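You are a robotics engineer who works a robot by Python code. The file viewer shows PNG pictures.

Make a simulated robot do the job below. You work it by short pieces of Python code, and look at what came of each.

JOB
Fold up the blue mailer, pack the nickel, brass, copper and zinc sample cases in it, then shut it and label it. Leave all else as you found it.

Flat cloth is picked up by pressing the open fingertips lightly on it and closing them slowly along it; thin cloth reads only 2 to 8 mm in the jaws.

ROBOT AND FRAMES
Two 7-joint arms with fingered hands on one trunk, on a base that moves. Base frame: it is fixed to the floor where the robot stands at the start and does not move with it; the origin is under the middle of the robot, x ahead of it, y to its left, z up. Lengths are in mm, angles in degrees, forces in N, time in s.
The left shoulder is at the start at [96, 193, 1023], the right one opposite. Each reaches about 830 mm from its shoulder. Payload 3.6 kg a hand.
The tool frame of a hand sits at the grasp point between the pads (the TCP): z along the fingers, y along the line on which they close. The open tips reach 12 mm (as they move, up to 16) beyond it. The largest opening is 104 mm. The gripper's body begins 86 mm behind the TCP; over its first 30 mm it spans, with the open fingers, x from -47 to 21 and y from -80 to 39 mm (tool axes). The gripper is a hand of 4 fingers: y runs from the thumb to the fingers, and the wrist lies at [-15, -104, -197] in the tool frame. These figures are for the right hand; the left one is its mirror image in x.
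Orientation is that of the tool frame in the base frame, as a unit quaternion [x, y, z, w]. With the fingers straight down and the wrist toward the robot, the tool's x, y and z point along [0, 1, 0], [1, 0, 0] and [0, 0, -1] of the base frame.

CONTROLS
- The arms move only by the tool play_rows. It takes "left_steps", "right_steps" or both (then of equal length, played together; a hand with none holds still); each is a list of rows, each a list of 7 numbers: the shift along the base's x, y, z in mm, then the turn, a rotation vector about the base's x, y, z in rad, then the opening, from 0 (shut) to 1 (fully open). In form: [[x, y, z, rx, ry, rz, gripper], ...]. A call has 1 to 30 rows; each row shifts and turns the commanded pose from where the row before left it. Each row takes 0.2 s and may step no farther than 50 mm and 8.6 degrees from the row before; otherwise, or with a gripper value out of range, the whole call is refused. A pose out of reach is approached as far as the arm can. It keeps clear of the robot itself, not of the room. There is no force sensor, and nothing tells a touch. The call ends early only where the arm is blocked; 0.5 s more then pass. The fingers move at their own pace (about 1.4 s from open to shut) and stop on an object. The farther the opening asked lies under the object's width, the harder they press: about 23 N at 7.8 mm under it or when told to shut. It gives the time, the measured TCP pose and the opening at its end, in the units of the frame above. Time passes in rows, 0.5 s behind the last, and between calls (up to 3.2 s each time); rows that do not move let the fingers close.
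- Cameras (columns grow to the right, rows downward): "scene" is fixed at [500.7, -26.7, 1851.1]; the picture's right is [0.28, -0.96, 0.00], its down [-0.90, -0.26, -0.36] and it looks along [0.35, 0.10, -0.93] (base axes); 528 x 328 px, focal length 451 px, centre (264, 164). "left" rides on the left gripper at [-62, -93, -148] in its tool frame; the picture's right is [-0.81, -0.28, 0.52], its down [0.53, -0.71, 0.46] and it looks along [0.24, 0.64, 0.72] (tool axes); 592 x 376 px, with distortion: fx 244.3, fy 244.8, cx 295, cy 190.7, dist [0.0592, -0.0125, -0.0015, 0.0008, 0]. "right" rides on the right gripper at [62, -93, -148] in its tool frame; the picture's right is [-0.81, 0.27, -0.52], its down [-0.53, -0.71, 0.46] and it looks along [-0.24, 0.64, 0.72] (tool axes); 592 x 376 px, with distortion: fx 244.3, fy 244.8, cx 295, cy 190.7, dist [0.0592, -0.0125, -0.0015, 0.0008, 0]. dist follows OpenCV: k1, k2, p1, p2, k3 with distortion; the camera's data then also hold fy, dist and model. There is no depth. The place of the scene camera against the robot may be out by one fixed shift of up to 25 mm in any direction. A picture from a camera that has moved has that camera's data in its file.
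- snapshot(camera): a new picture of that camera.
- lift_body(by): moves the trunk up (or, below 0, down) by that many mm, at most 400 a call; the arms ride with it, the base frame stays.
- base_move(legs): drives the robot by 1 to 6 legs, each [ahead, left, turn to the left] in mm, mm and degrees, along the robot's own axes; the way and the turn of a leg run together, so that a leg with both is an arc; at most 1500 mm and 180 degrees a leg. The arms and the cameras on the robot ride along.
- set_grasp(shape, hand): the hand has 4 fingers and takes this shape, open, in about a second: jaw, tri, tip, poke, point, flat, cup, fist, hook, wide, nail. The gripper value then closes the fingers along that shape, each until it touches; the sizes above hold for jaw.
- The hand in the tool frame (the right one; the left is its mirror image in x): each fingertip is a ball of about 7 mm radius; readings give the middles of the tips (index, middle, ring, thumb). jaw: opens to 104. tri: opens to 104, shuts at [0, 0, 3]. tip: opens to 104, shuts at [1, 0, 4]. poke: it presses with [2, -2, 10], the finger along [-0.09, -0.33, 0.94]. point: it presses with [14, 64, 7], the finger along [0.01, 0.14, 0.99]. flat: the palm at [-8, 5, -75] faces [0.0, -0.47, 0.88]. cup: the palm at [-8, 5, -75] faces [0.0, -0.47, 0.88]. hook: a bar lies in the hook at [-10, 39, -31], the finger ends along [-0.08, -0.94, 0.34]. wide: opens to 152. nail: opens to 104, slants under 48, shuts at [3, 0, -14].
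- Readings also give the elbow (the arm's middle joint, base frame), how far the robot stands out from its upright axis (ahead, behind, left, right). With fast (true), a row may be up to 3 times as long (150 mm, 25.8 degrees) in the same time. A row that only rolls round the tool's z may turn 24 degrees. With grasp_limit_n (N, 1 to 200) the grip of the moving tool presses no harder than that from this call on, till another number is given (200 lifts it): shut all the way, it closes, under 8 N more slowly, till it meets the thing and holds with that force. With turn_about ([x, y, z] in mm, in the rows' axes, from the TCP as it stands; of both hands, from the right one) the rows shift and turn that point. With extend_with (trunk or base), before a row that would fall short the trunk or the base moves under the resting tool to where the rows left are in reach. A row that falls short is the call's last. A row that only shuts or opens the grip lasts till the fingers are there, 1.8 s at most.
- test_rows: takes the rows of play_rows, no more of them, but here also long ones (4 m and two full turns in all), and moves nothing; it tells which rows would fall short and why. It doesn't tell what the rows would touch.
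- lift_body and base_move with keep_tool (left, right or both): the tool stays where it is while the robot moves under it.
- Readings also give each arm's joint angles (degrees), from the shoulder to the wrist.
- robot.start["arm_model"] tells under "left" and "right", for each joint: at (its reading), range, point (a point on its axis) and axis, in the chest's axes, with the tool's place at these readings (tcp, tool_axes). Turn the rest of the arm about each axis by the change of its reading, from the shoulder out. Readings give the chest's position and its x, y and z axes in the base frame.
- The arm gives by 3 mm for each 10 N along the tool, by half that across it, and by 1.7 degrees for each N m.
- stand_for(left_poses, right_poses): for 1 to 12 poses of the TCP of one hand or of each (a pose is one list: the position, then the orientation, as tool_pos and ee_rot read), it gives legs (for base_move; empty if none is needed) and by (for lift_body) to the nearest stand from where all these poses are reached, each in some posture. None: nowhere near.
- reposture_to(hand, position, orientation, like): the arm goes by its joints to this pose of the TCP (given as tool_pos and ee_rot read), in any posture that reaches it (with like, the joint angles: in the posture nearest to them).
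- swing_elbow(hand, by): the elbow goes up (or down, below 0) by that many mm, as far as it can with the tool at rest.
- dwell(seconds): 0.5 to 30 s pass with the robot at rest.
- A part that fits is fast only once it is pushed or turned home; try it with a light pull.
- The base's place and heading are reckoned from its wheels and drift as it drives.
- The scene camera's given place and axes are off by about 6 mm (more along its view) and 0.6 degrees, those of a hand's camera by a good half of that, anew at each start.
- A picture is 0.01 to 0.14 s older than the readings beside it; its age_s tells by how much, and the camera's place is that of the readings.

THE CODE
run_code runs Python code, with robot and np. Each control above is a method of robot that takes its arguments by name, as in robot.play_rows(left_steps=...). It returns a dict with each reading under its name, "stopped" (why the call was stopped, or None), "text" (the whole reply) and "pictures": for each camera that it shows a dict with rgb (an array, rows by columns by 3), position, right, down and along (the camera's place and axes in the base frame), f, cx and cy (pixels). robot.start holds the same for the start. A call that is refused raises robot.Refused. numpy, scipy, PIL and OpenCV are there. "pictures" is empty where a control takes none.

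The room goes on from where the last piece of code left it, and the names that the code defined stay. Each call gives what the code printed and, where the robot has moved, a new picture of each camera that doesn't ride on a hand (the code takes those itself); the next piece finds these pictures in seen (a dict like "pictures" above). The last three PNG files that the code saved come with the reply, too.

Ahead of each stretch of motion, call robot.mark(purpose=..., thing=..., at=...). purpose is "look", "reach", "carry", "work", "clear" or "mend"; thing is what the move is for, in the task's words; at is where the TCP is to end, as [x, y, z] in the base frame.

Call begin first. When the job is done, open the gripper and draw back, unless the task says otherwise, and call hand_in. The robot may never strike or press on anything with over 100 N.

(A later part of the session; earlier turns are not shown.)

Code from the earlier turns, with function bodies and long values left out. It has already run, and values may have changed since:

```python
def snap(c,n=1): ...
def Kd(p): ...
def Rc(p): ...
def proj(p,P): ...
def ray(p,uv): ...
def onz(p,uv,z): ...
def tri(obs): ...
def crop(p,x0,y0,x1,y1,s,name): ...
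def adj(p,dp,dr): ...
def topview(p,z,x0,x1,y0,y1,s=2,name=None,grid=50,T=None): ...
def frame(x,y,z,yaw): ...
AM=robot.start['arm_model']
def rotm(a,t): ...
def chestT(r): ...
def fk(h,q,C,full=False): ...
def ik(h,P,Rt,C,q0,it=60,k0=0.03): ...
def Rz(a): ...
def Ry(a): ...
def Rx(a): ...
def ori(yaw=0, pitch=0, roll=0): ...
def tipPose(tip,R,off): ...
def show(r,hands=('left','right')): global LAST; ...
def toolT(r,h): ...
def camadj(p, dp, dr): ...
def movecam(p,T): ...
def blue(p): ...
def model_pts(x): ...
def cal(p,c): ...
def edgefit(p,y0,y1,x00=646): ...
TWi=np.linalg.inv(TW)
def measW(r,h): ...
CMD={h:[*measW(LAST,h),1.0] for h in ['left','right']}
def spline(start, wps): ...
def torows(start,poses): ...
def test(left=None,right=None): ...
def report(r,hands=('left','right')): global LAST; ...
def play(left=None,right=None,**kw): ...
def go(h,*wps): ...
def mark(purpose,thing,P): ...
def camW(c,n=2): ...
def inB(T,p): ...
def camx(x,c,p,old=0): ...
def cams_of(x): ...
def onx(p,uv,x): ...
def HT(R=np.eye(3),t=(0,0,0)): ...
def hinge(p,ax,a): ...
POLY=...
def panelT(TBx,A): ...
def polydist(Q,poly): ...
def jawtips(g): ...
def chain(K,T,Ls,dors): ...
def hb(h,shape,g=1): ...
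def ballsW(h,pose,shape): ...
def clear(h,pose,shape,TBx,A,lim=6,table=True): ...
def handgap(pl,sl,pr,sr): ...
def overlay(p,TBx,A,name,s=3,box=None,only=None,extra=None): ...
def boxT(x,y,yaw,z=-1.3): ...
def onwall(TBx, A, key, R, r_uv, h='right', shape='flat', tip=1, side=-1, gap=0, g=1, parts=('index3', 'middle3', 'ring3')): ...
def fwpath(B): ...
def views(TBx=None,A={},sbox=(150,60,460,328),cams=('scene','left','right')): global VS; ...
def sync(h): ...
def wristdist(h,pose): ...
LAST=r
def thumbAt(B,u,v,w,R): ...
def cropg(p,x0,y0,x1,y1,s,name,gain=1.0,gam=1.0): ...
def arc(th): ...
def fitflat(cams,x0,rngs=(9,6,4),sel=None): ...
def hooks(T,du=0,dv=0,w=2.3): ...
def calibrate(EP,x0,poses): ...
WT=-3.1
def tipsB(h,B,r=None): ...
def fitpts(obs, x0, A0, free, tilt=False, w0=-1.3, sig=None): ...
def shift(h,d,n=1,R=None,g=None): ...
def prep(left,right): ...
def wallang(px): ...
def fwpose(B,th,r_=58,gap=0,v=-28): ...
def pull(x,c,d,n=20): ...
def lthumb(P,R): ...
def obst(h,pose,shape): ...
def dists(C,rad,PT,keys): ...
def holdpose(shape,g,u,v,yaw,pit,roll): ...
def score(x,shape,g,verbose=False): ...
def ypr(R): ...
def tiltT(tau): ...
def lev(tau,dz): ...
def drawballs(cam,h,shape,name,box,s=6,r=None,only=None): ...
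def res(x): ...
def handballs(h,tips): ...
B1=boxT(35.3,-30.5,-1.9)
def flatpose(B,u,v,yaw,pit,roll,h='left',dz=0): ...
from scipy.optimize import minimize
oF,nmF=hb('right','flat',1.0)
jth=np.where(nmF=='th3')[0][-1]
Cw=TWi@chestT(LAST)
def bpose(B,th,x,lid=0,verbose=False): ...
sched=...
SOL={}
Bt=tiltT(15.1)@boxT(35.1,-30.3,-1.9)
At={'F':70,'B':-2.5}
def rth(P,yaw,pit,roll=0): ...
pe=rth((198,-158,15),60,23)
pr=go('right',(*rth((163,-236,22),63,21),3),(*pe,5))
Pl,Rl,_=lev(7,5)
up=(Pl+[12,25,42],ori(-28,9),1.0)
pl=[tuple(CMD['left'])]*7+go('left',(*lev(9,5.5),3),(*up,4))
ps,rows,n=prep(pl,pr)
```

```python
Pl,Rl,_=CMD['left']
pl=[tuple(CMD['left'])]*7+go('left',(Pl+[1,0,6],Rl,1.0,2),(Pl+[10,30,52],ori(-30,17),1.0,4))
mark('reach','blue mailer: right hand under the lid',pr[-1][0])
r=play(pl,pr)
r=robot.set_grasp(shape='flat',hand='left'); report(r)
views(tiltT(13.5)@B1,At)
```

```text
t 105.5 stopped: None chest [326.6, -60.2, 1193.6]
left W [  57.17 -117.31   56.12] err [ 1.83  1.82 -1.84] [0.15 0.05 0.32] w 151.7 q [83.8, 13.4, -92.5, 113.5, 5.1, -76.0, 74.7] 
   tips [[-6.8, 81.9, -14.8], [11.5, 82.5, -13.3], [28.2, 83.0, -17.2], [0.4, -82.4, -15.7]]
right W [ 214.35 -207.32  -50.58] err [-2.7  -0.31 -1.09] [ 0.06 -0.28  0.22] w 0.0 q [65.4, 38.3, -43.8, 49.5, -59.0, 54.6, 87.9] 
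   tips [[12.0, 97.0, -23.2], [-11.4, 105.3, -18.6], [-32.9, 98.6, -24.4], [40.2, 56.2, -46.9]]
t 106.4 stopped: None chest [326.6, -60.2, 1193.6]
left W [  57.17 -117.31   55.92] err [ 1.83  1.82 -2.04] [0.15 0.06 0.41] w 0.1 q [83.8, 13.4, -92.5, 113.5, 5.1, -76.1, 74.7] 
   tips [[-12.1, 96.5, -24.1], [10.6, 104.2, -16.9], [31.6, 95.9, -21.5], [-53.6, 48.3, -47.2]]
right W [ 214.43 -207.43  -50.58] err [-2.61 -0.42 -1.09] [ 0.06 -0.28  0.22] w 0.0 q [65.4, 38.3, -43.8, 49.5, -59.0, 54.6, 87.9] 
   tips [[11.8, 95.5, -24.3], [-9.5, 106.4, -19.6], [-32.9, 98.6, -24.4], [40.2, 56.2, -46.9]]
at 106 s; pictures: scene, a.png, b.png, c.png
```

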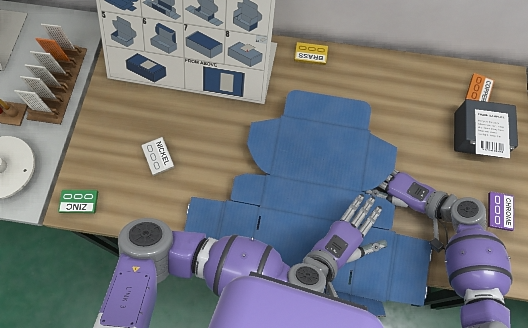

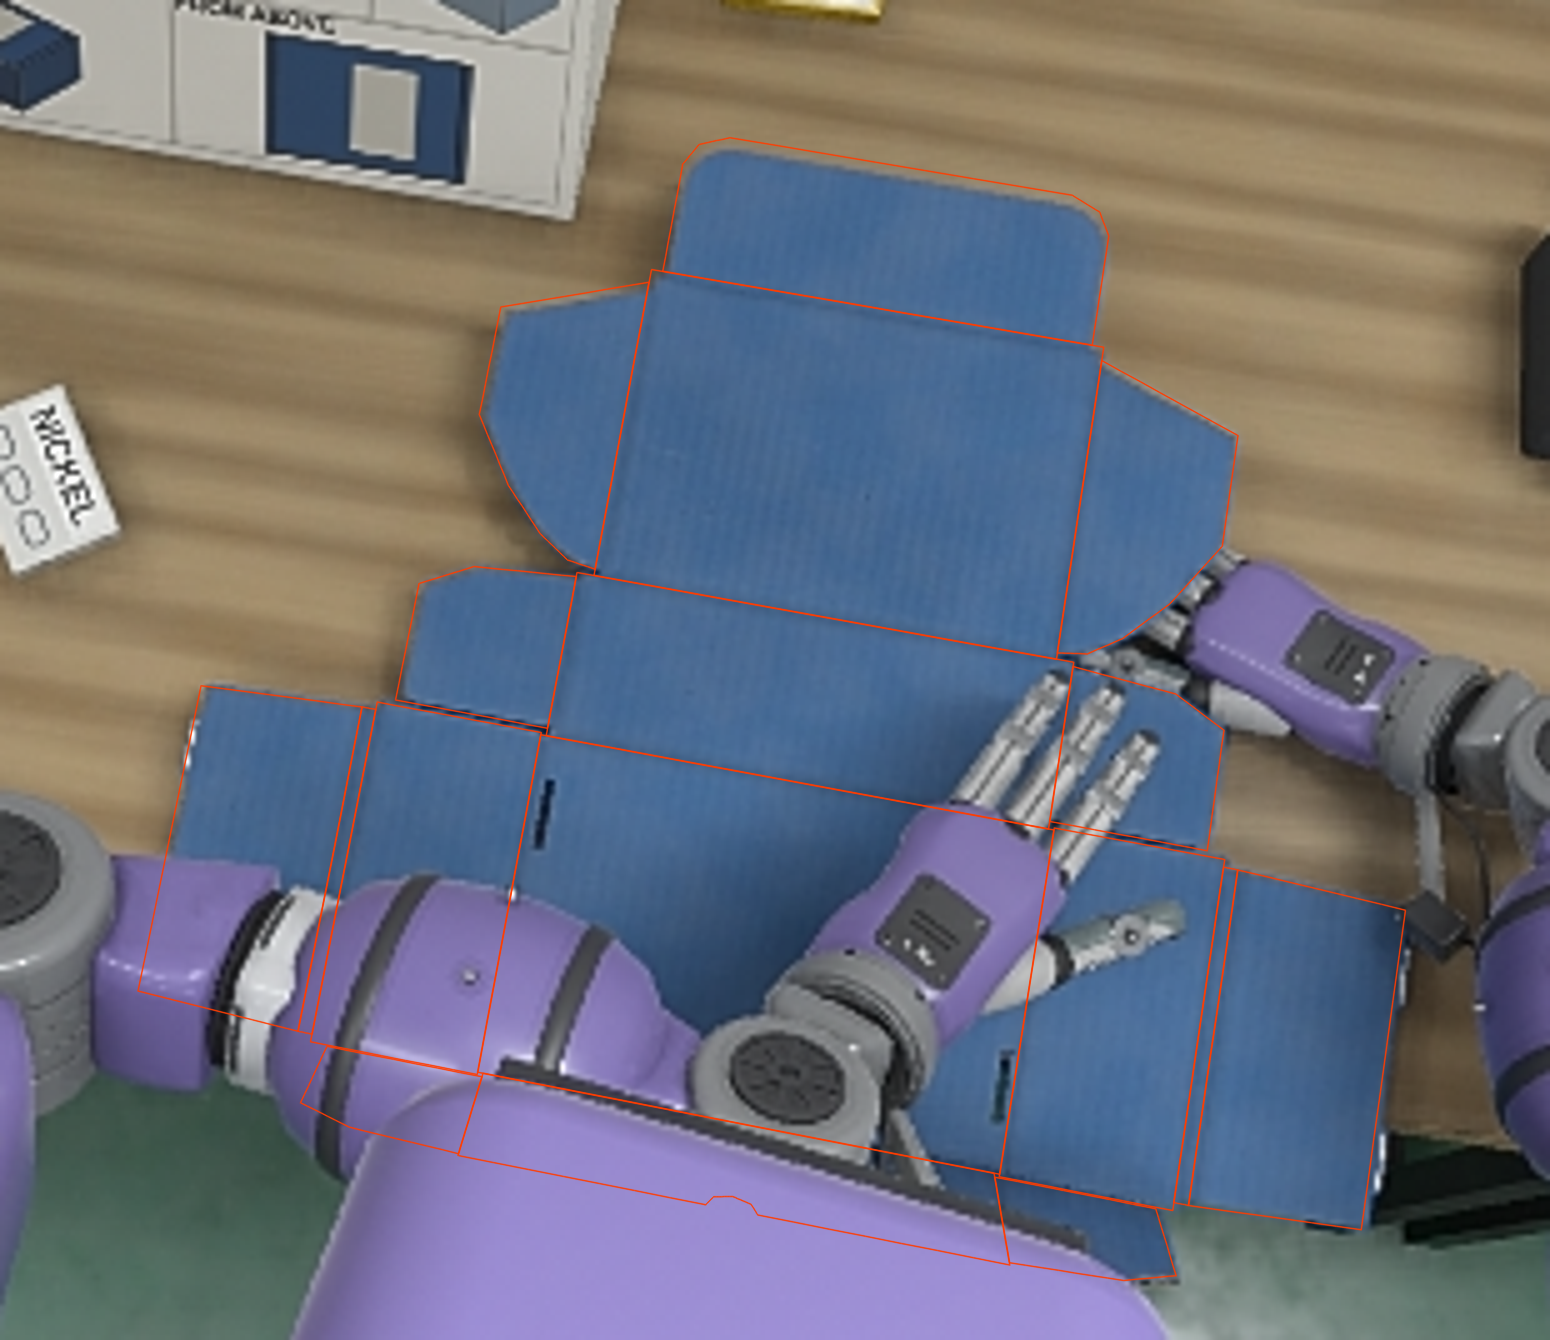

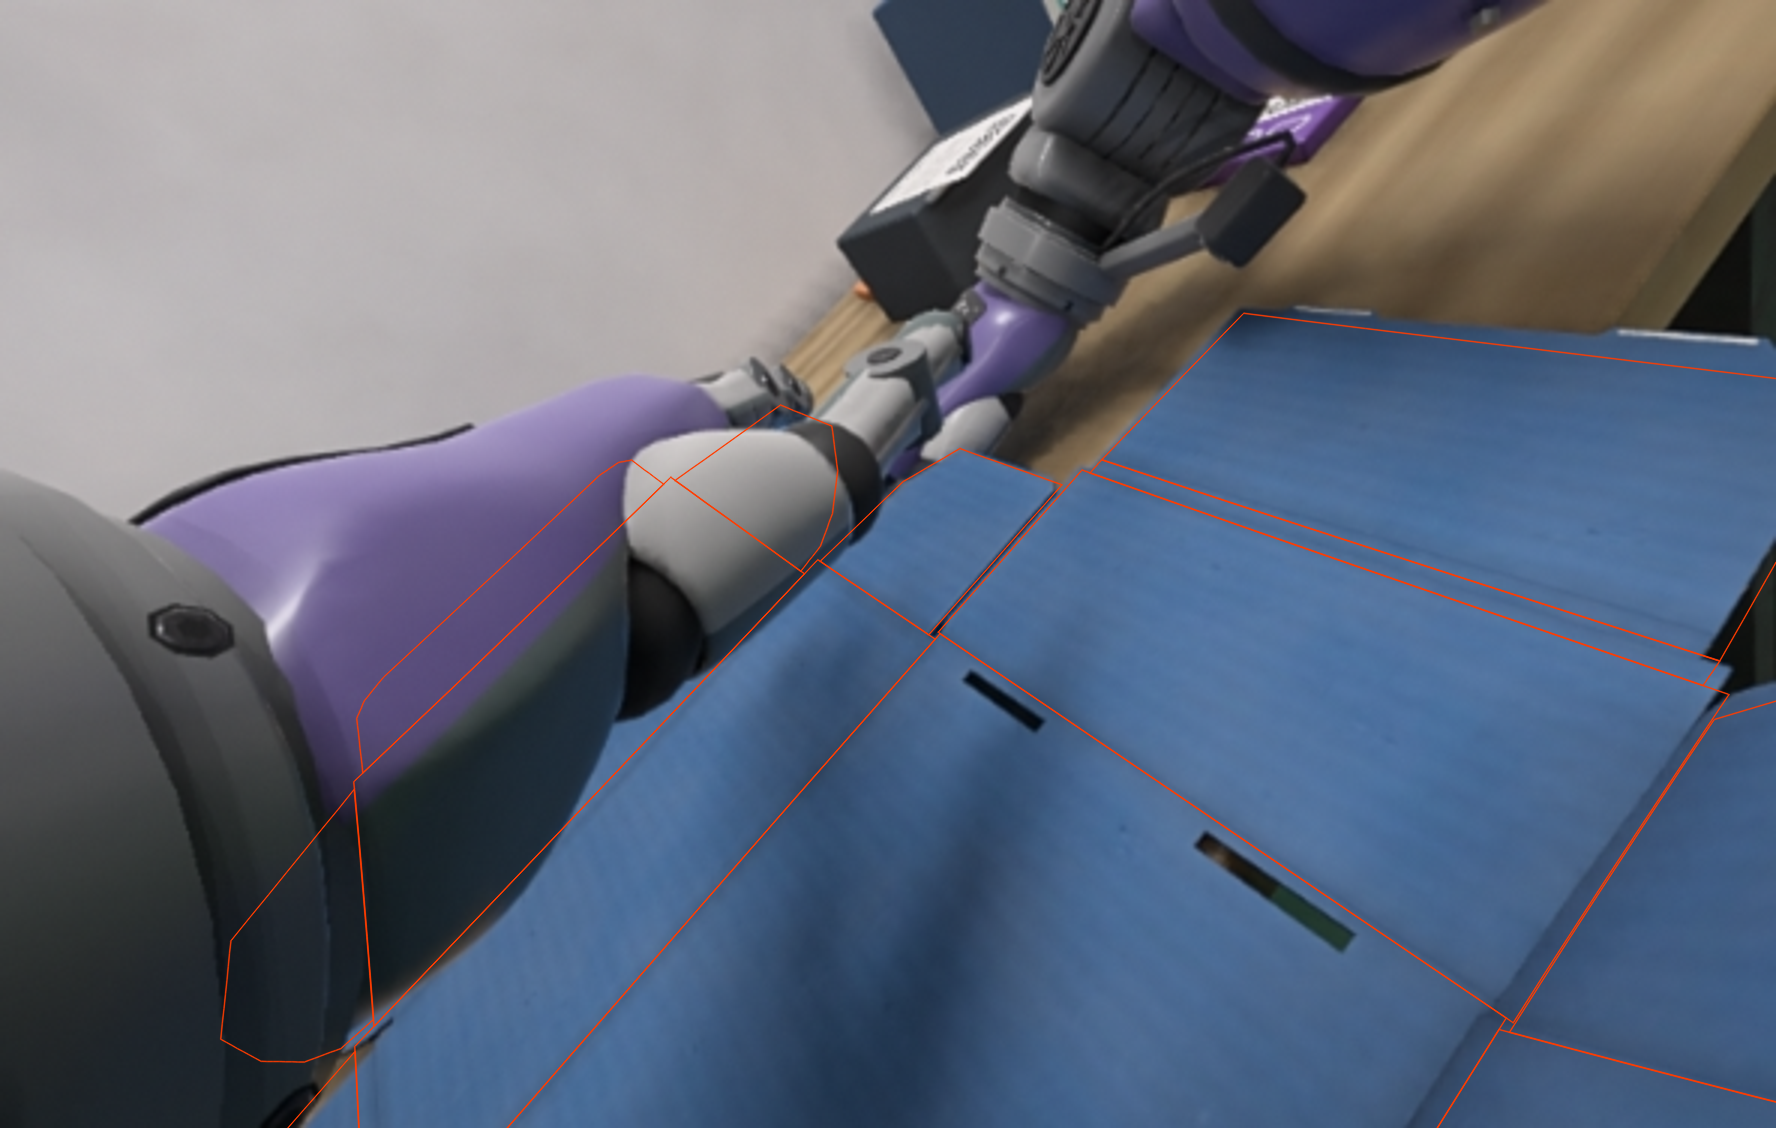

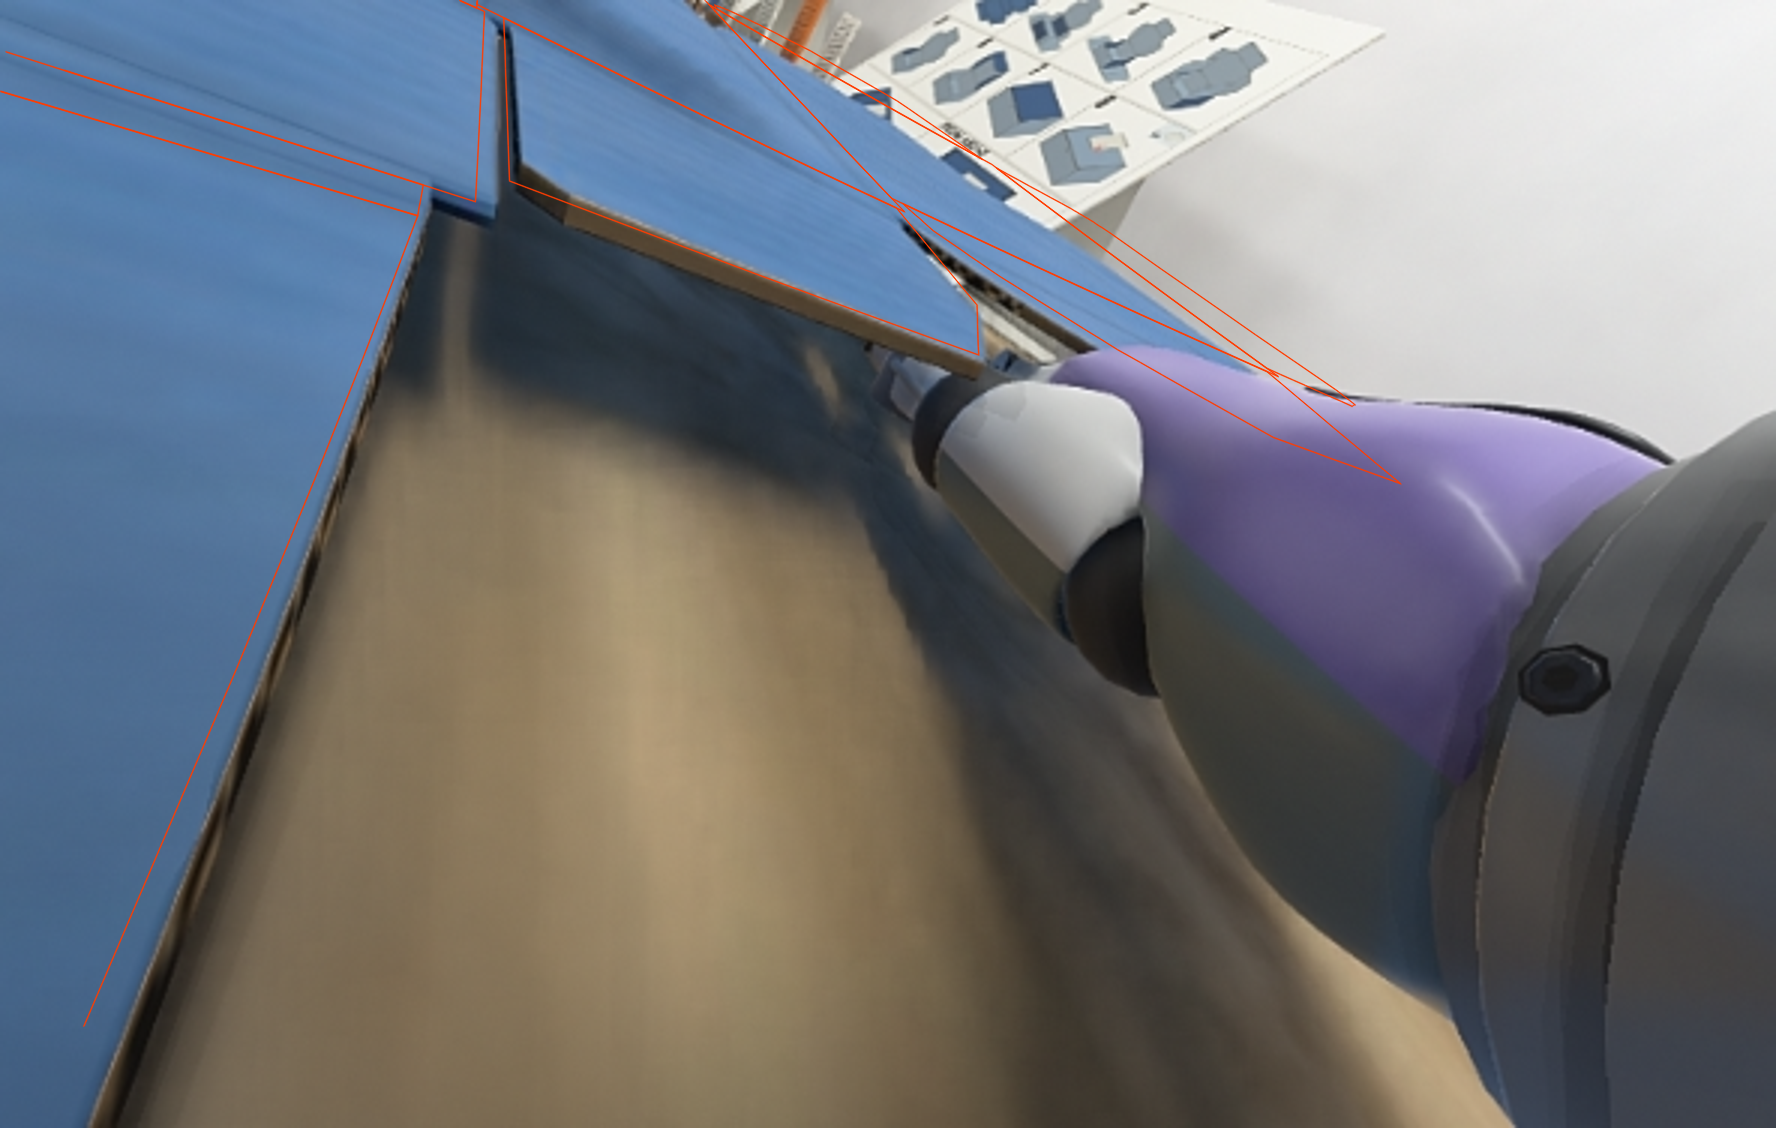

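```python
Bt=tiltT(12)@B1
HP=flatpose(B1,-5,4,-85,25,0)
hov=(HP[0]+[3,-4,32],HP[1],1.0)
mid=((CMD['left'][0]+hov[0])/2+[12,-5,32],ori(-60,21),1.0)
pl=go('left',(*mid,5),(*hov,5))
for p in pl: print(p[0].round(0),wristdist('left',p),clear('left',p,'flat',Bt,At,lim=14),obst('left',p,'flat'))
test(pl)
```

```text
[  55. -110.   58.] 369 {} {}
[ 54. -94.  57.] 359 {} {}
[ 53. -75.  55.] 353 {} {}
[ 51. -55.  53.] 351 {} {}
[ 49. -36.  50.] 355 {} {}
[ 45. -17.  42.] 364 {} {}
[38.  6. 26.] 379 {} {}
[30. 27.  8.] 398 {} {}
[ 23.  45. -10.] 416 {} {}
[ 18.  57. -21.] 428 {} {}
every row is in reach
left fingertips at the last pose, as now bent (base frame): [[665.0, -56.0, 844.0], [690.0, -61.0, 840.0], [708.0, -48.0, 841.0], [615.0, -13.0, 845.0]]
at 106 s; pictures: scene
```

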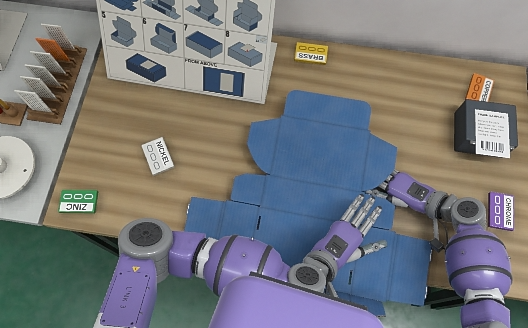

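```python
mark('reach','blue mailer: hold its base down',HP[0])
r=play(pl)
print(tipsB('left',B1))
views(Bt,At)
```

```text
t 108.9 stopped: None chest [326.7, -60.1, 1193.4]
left W [ 18.23  60.07 -23.88] err [ 0.02  3.55 -2.39] [ 0.05 -0.13  0.13] w 0.1 q [104.5, 44.3, -127.6, 100.9, 14.6, 20.7, 41.8] 
   tips [[-12.5, 96.5, -23.5], [11.5, 106.9, -18.6], [32.7, 98.0, -23.3], [-39.8, 55.3, -46.8]]
[[-25.72  11.57  39.42]
 [ -0.79   2.26  39.42]
 [ 19.42  14.17  39.98]
 [-57.14  56.12  43.09]]
at 109 s; pictures: scene, a.png, b.png, c.png
```

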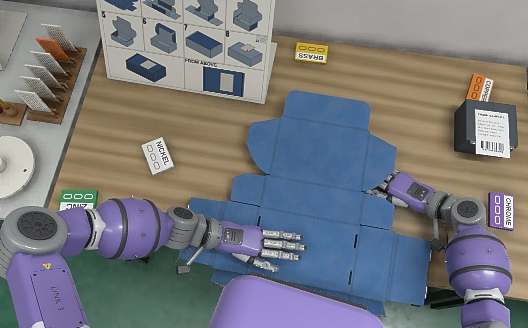

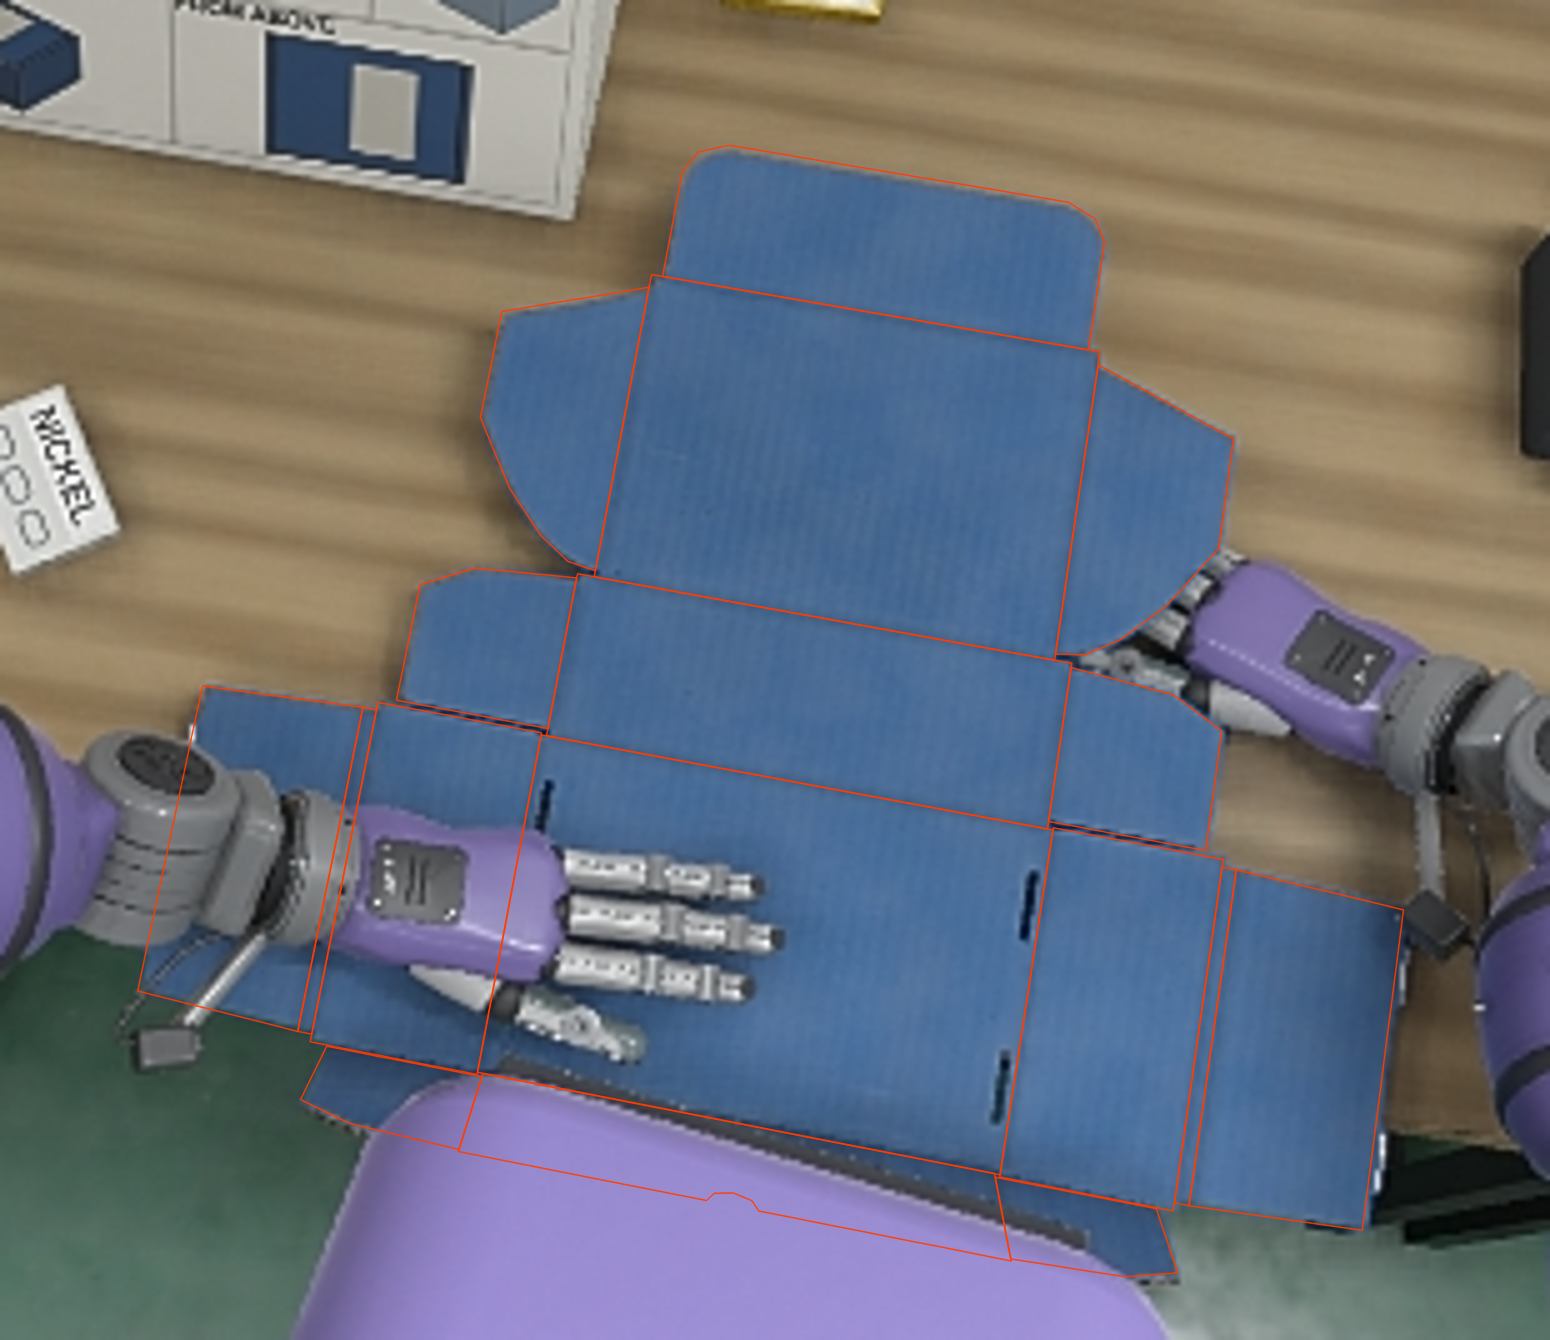

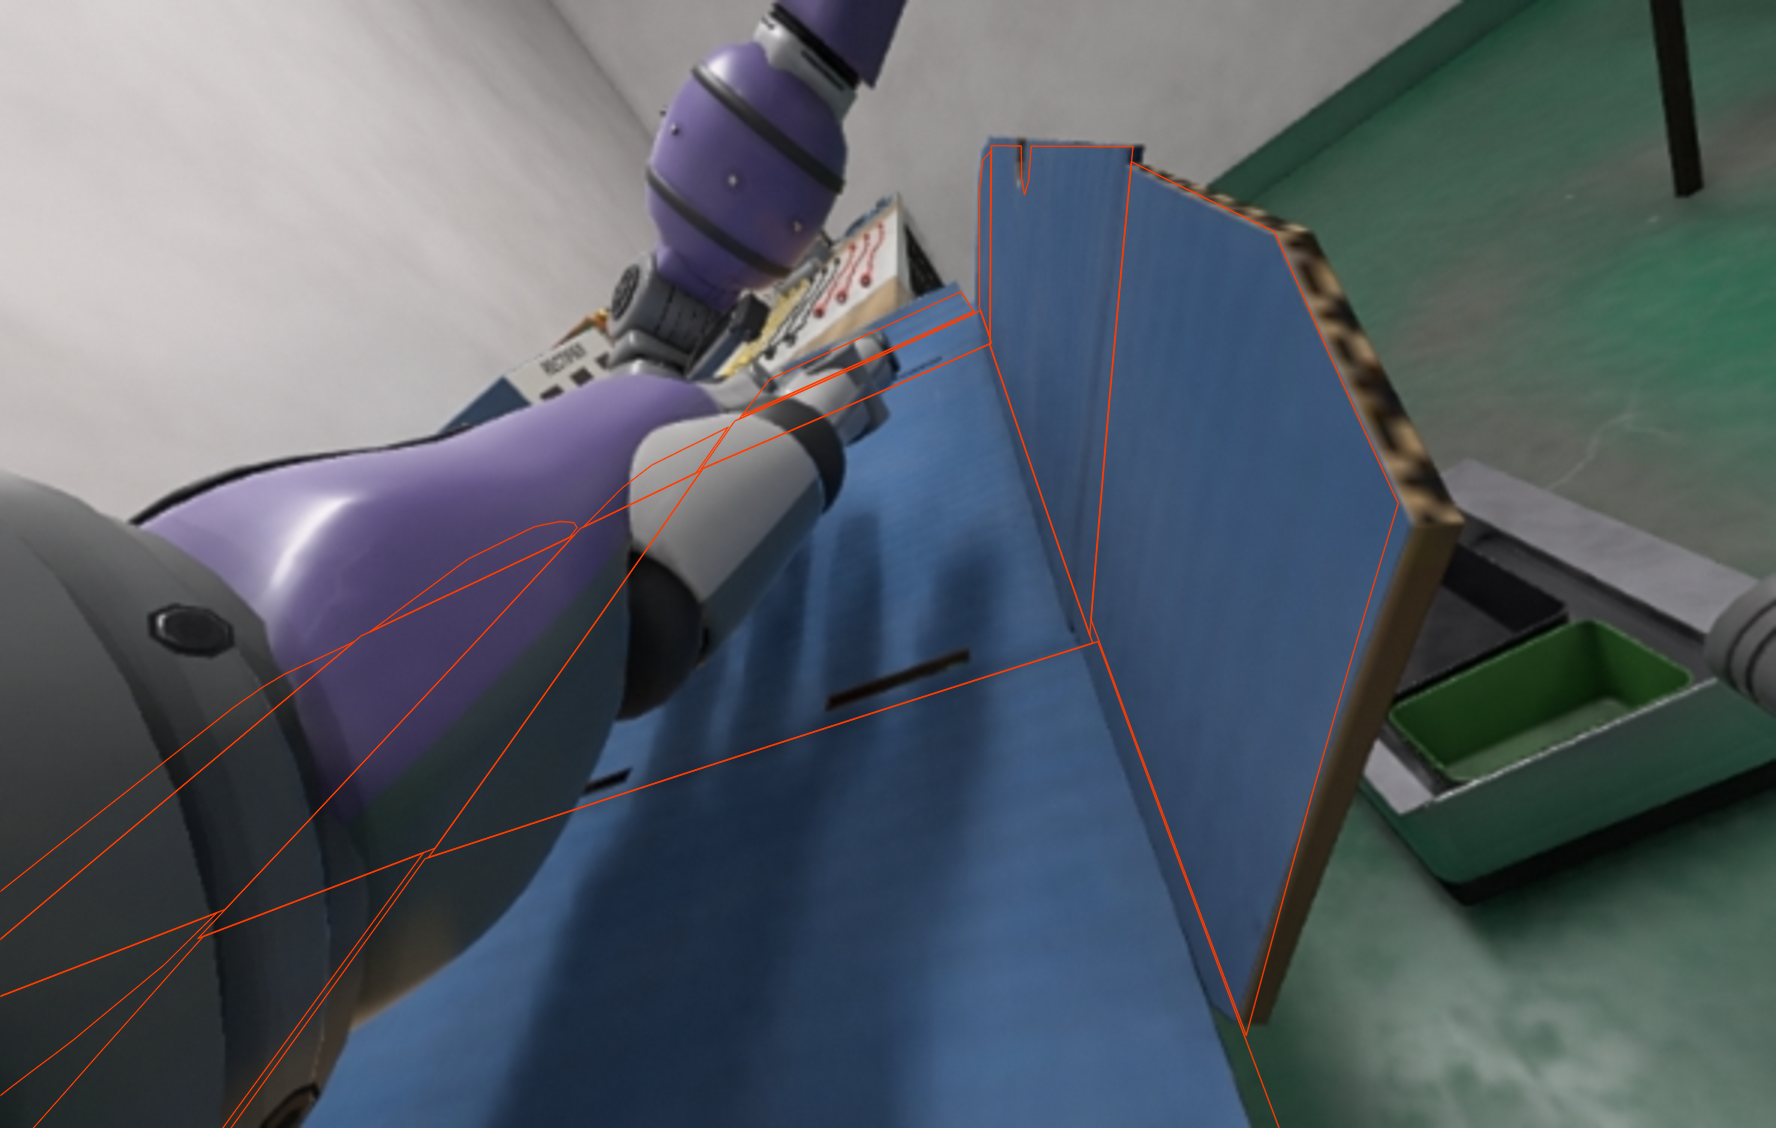

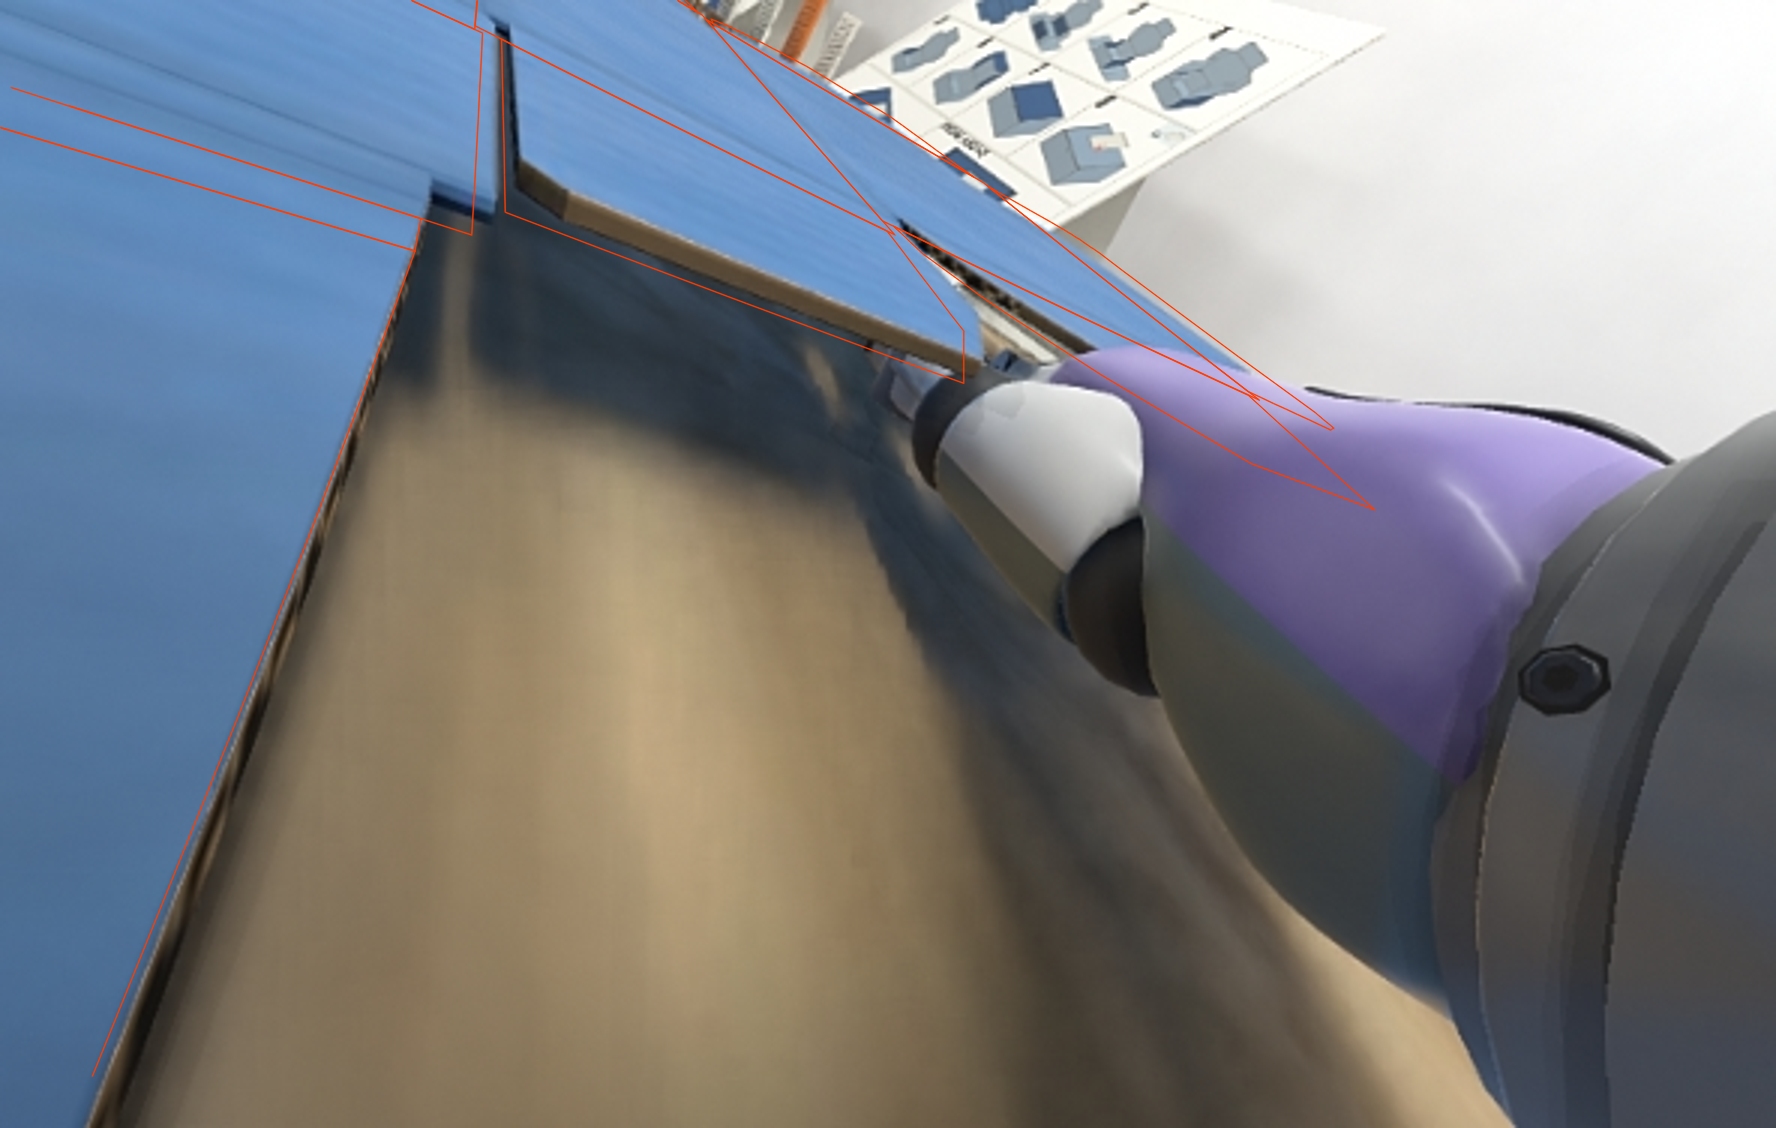

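```python
print(inB(TWi,LAST['left_elbow']),inB(TWi,LAST['right_elbow']))
pl=go('left',shift('left',(-3,2,-30),3),shift('left',(-3,2,-41),3))
mark('work','blue mailer: hold its base down',pl[-1][0])
r=play(pl)
print(tipsB('left',B1)); print(inB(TWi,LAST['left_elbow']))
views(B1,{'F':70,'B':15})
```

```text
[-79.92 422.27 316.12] [-128.65 -345.57  194.92]
t 110.5 stopped: None chest [326.4, -60.2, 1193.4]
left W [ 14.3   59.4  -57.88] err [-0.91  0.88  4.61] [-0.91 -0.43  0.2 ] w 0.1 q [96.8, 42.6, -124.0, 94.2, 14.5, 23.6, 38.0] 
   tips [[-12.3, 96.5, -25.1], [10.6, 108.5, -21.5], [33.3, 100.9, -28.3], [-39.8, 55.3, -46.8]]
[[-29.76  12.51   8.11]
 [ -5.85   2.27  10.27]
 [ 15.85  14.1   13.21]
 [-61.38  56.36   9.43]]
[-83.62 409.36 286.22]
at 110 s; pictures: scene, a.png, b.png, c.png
```

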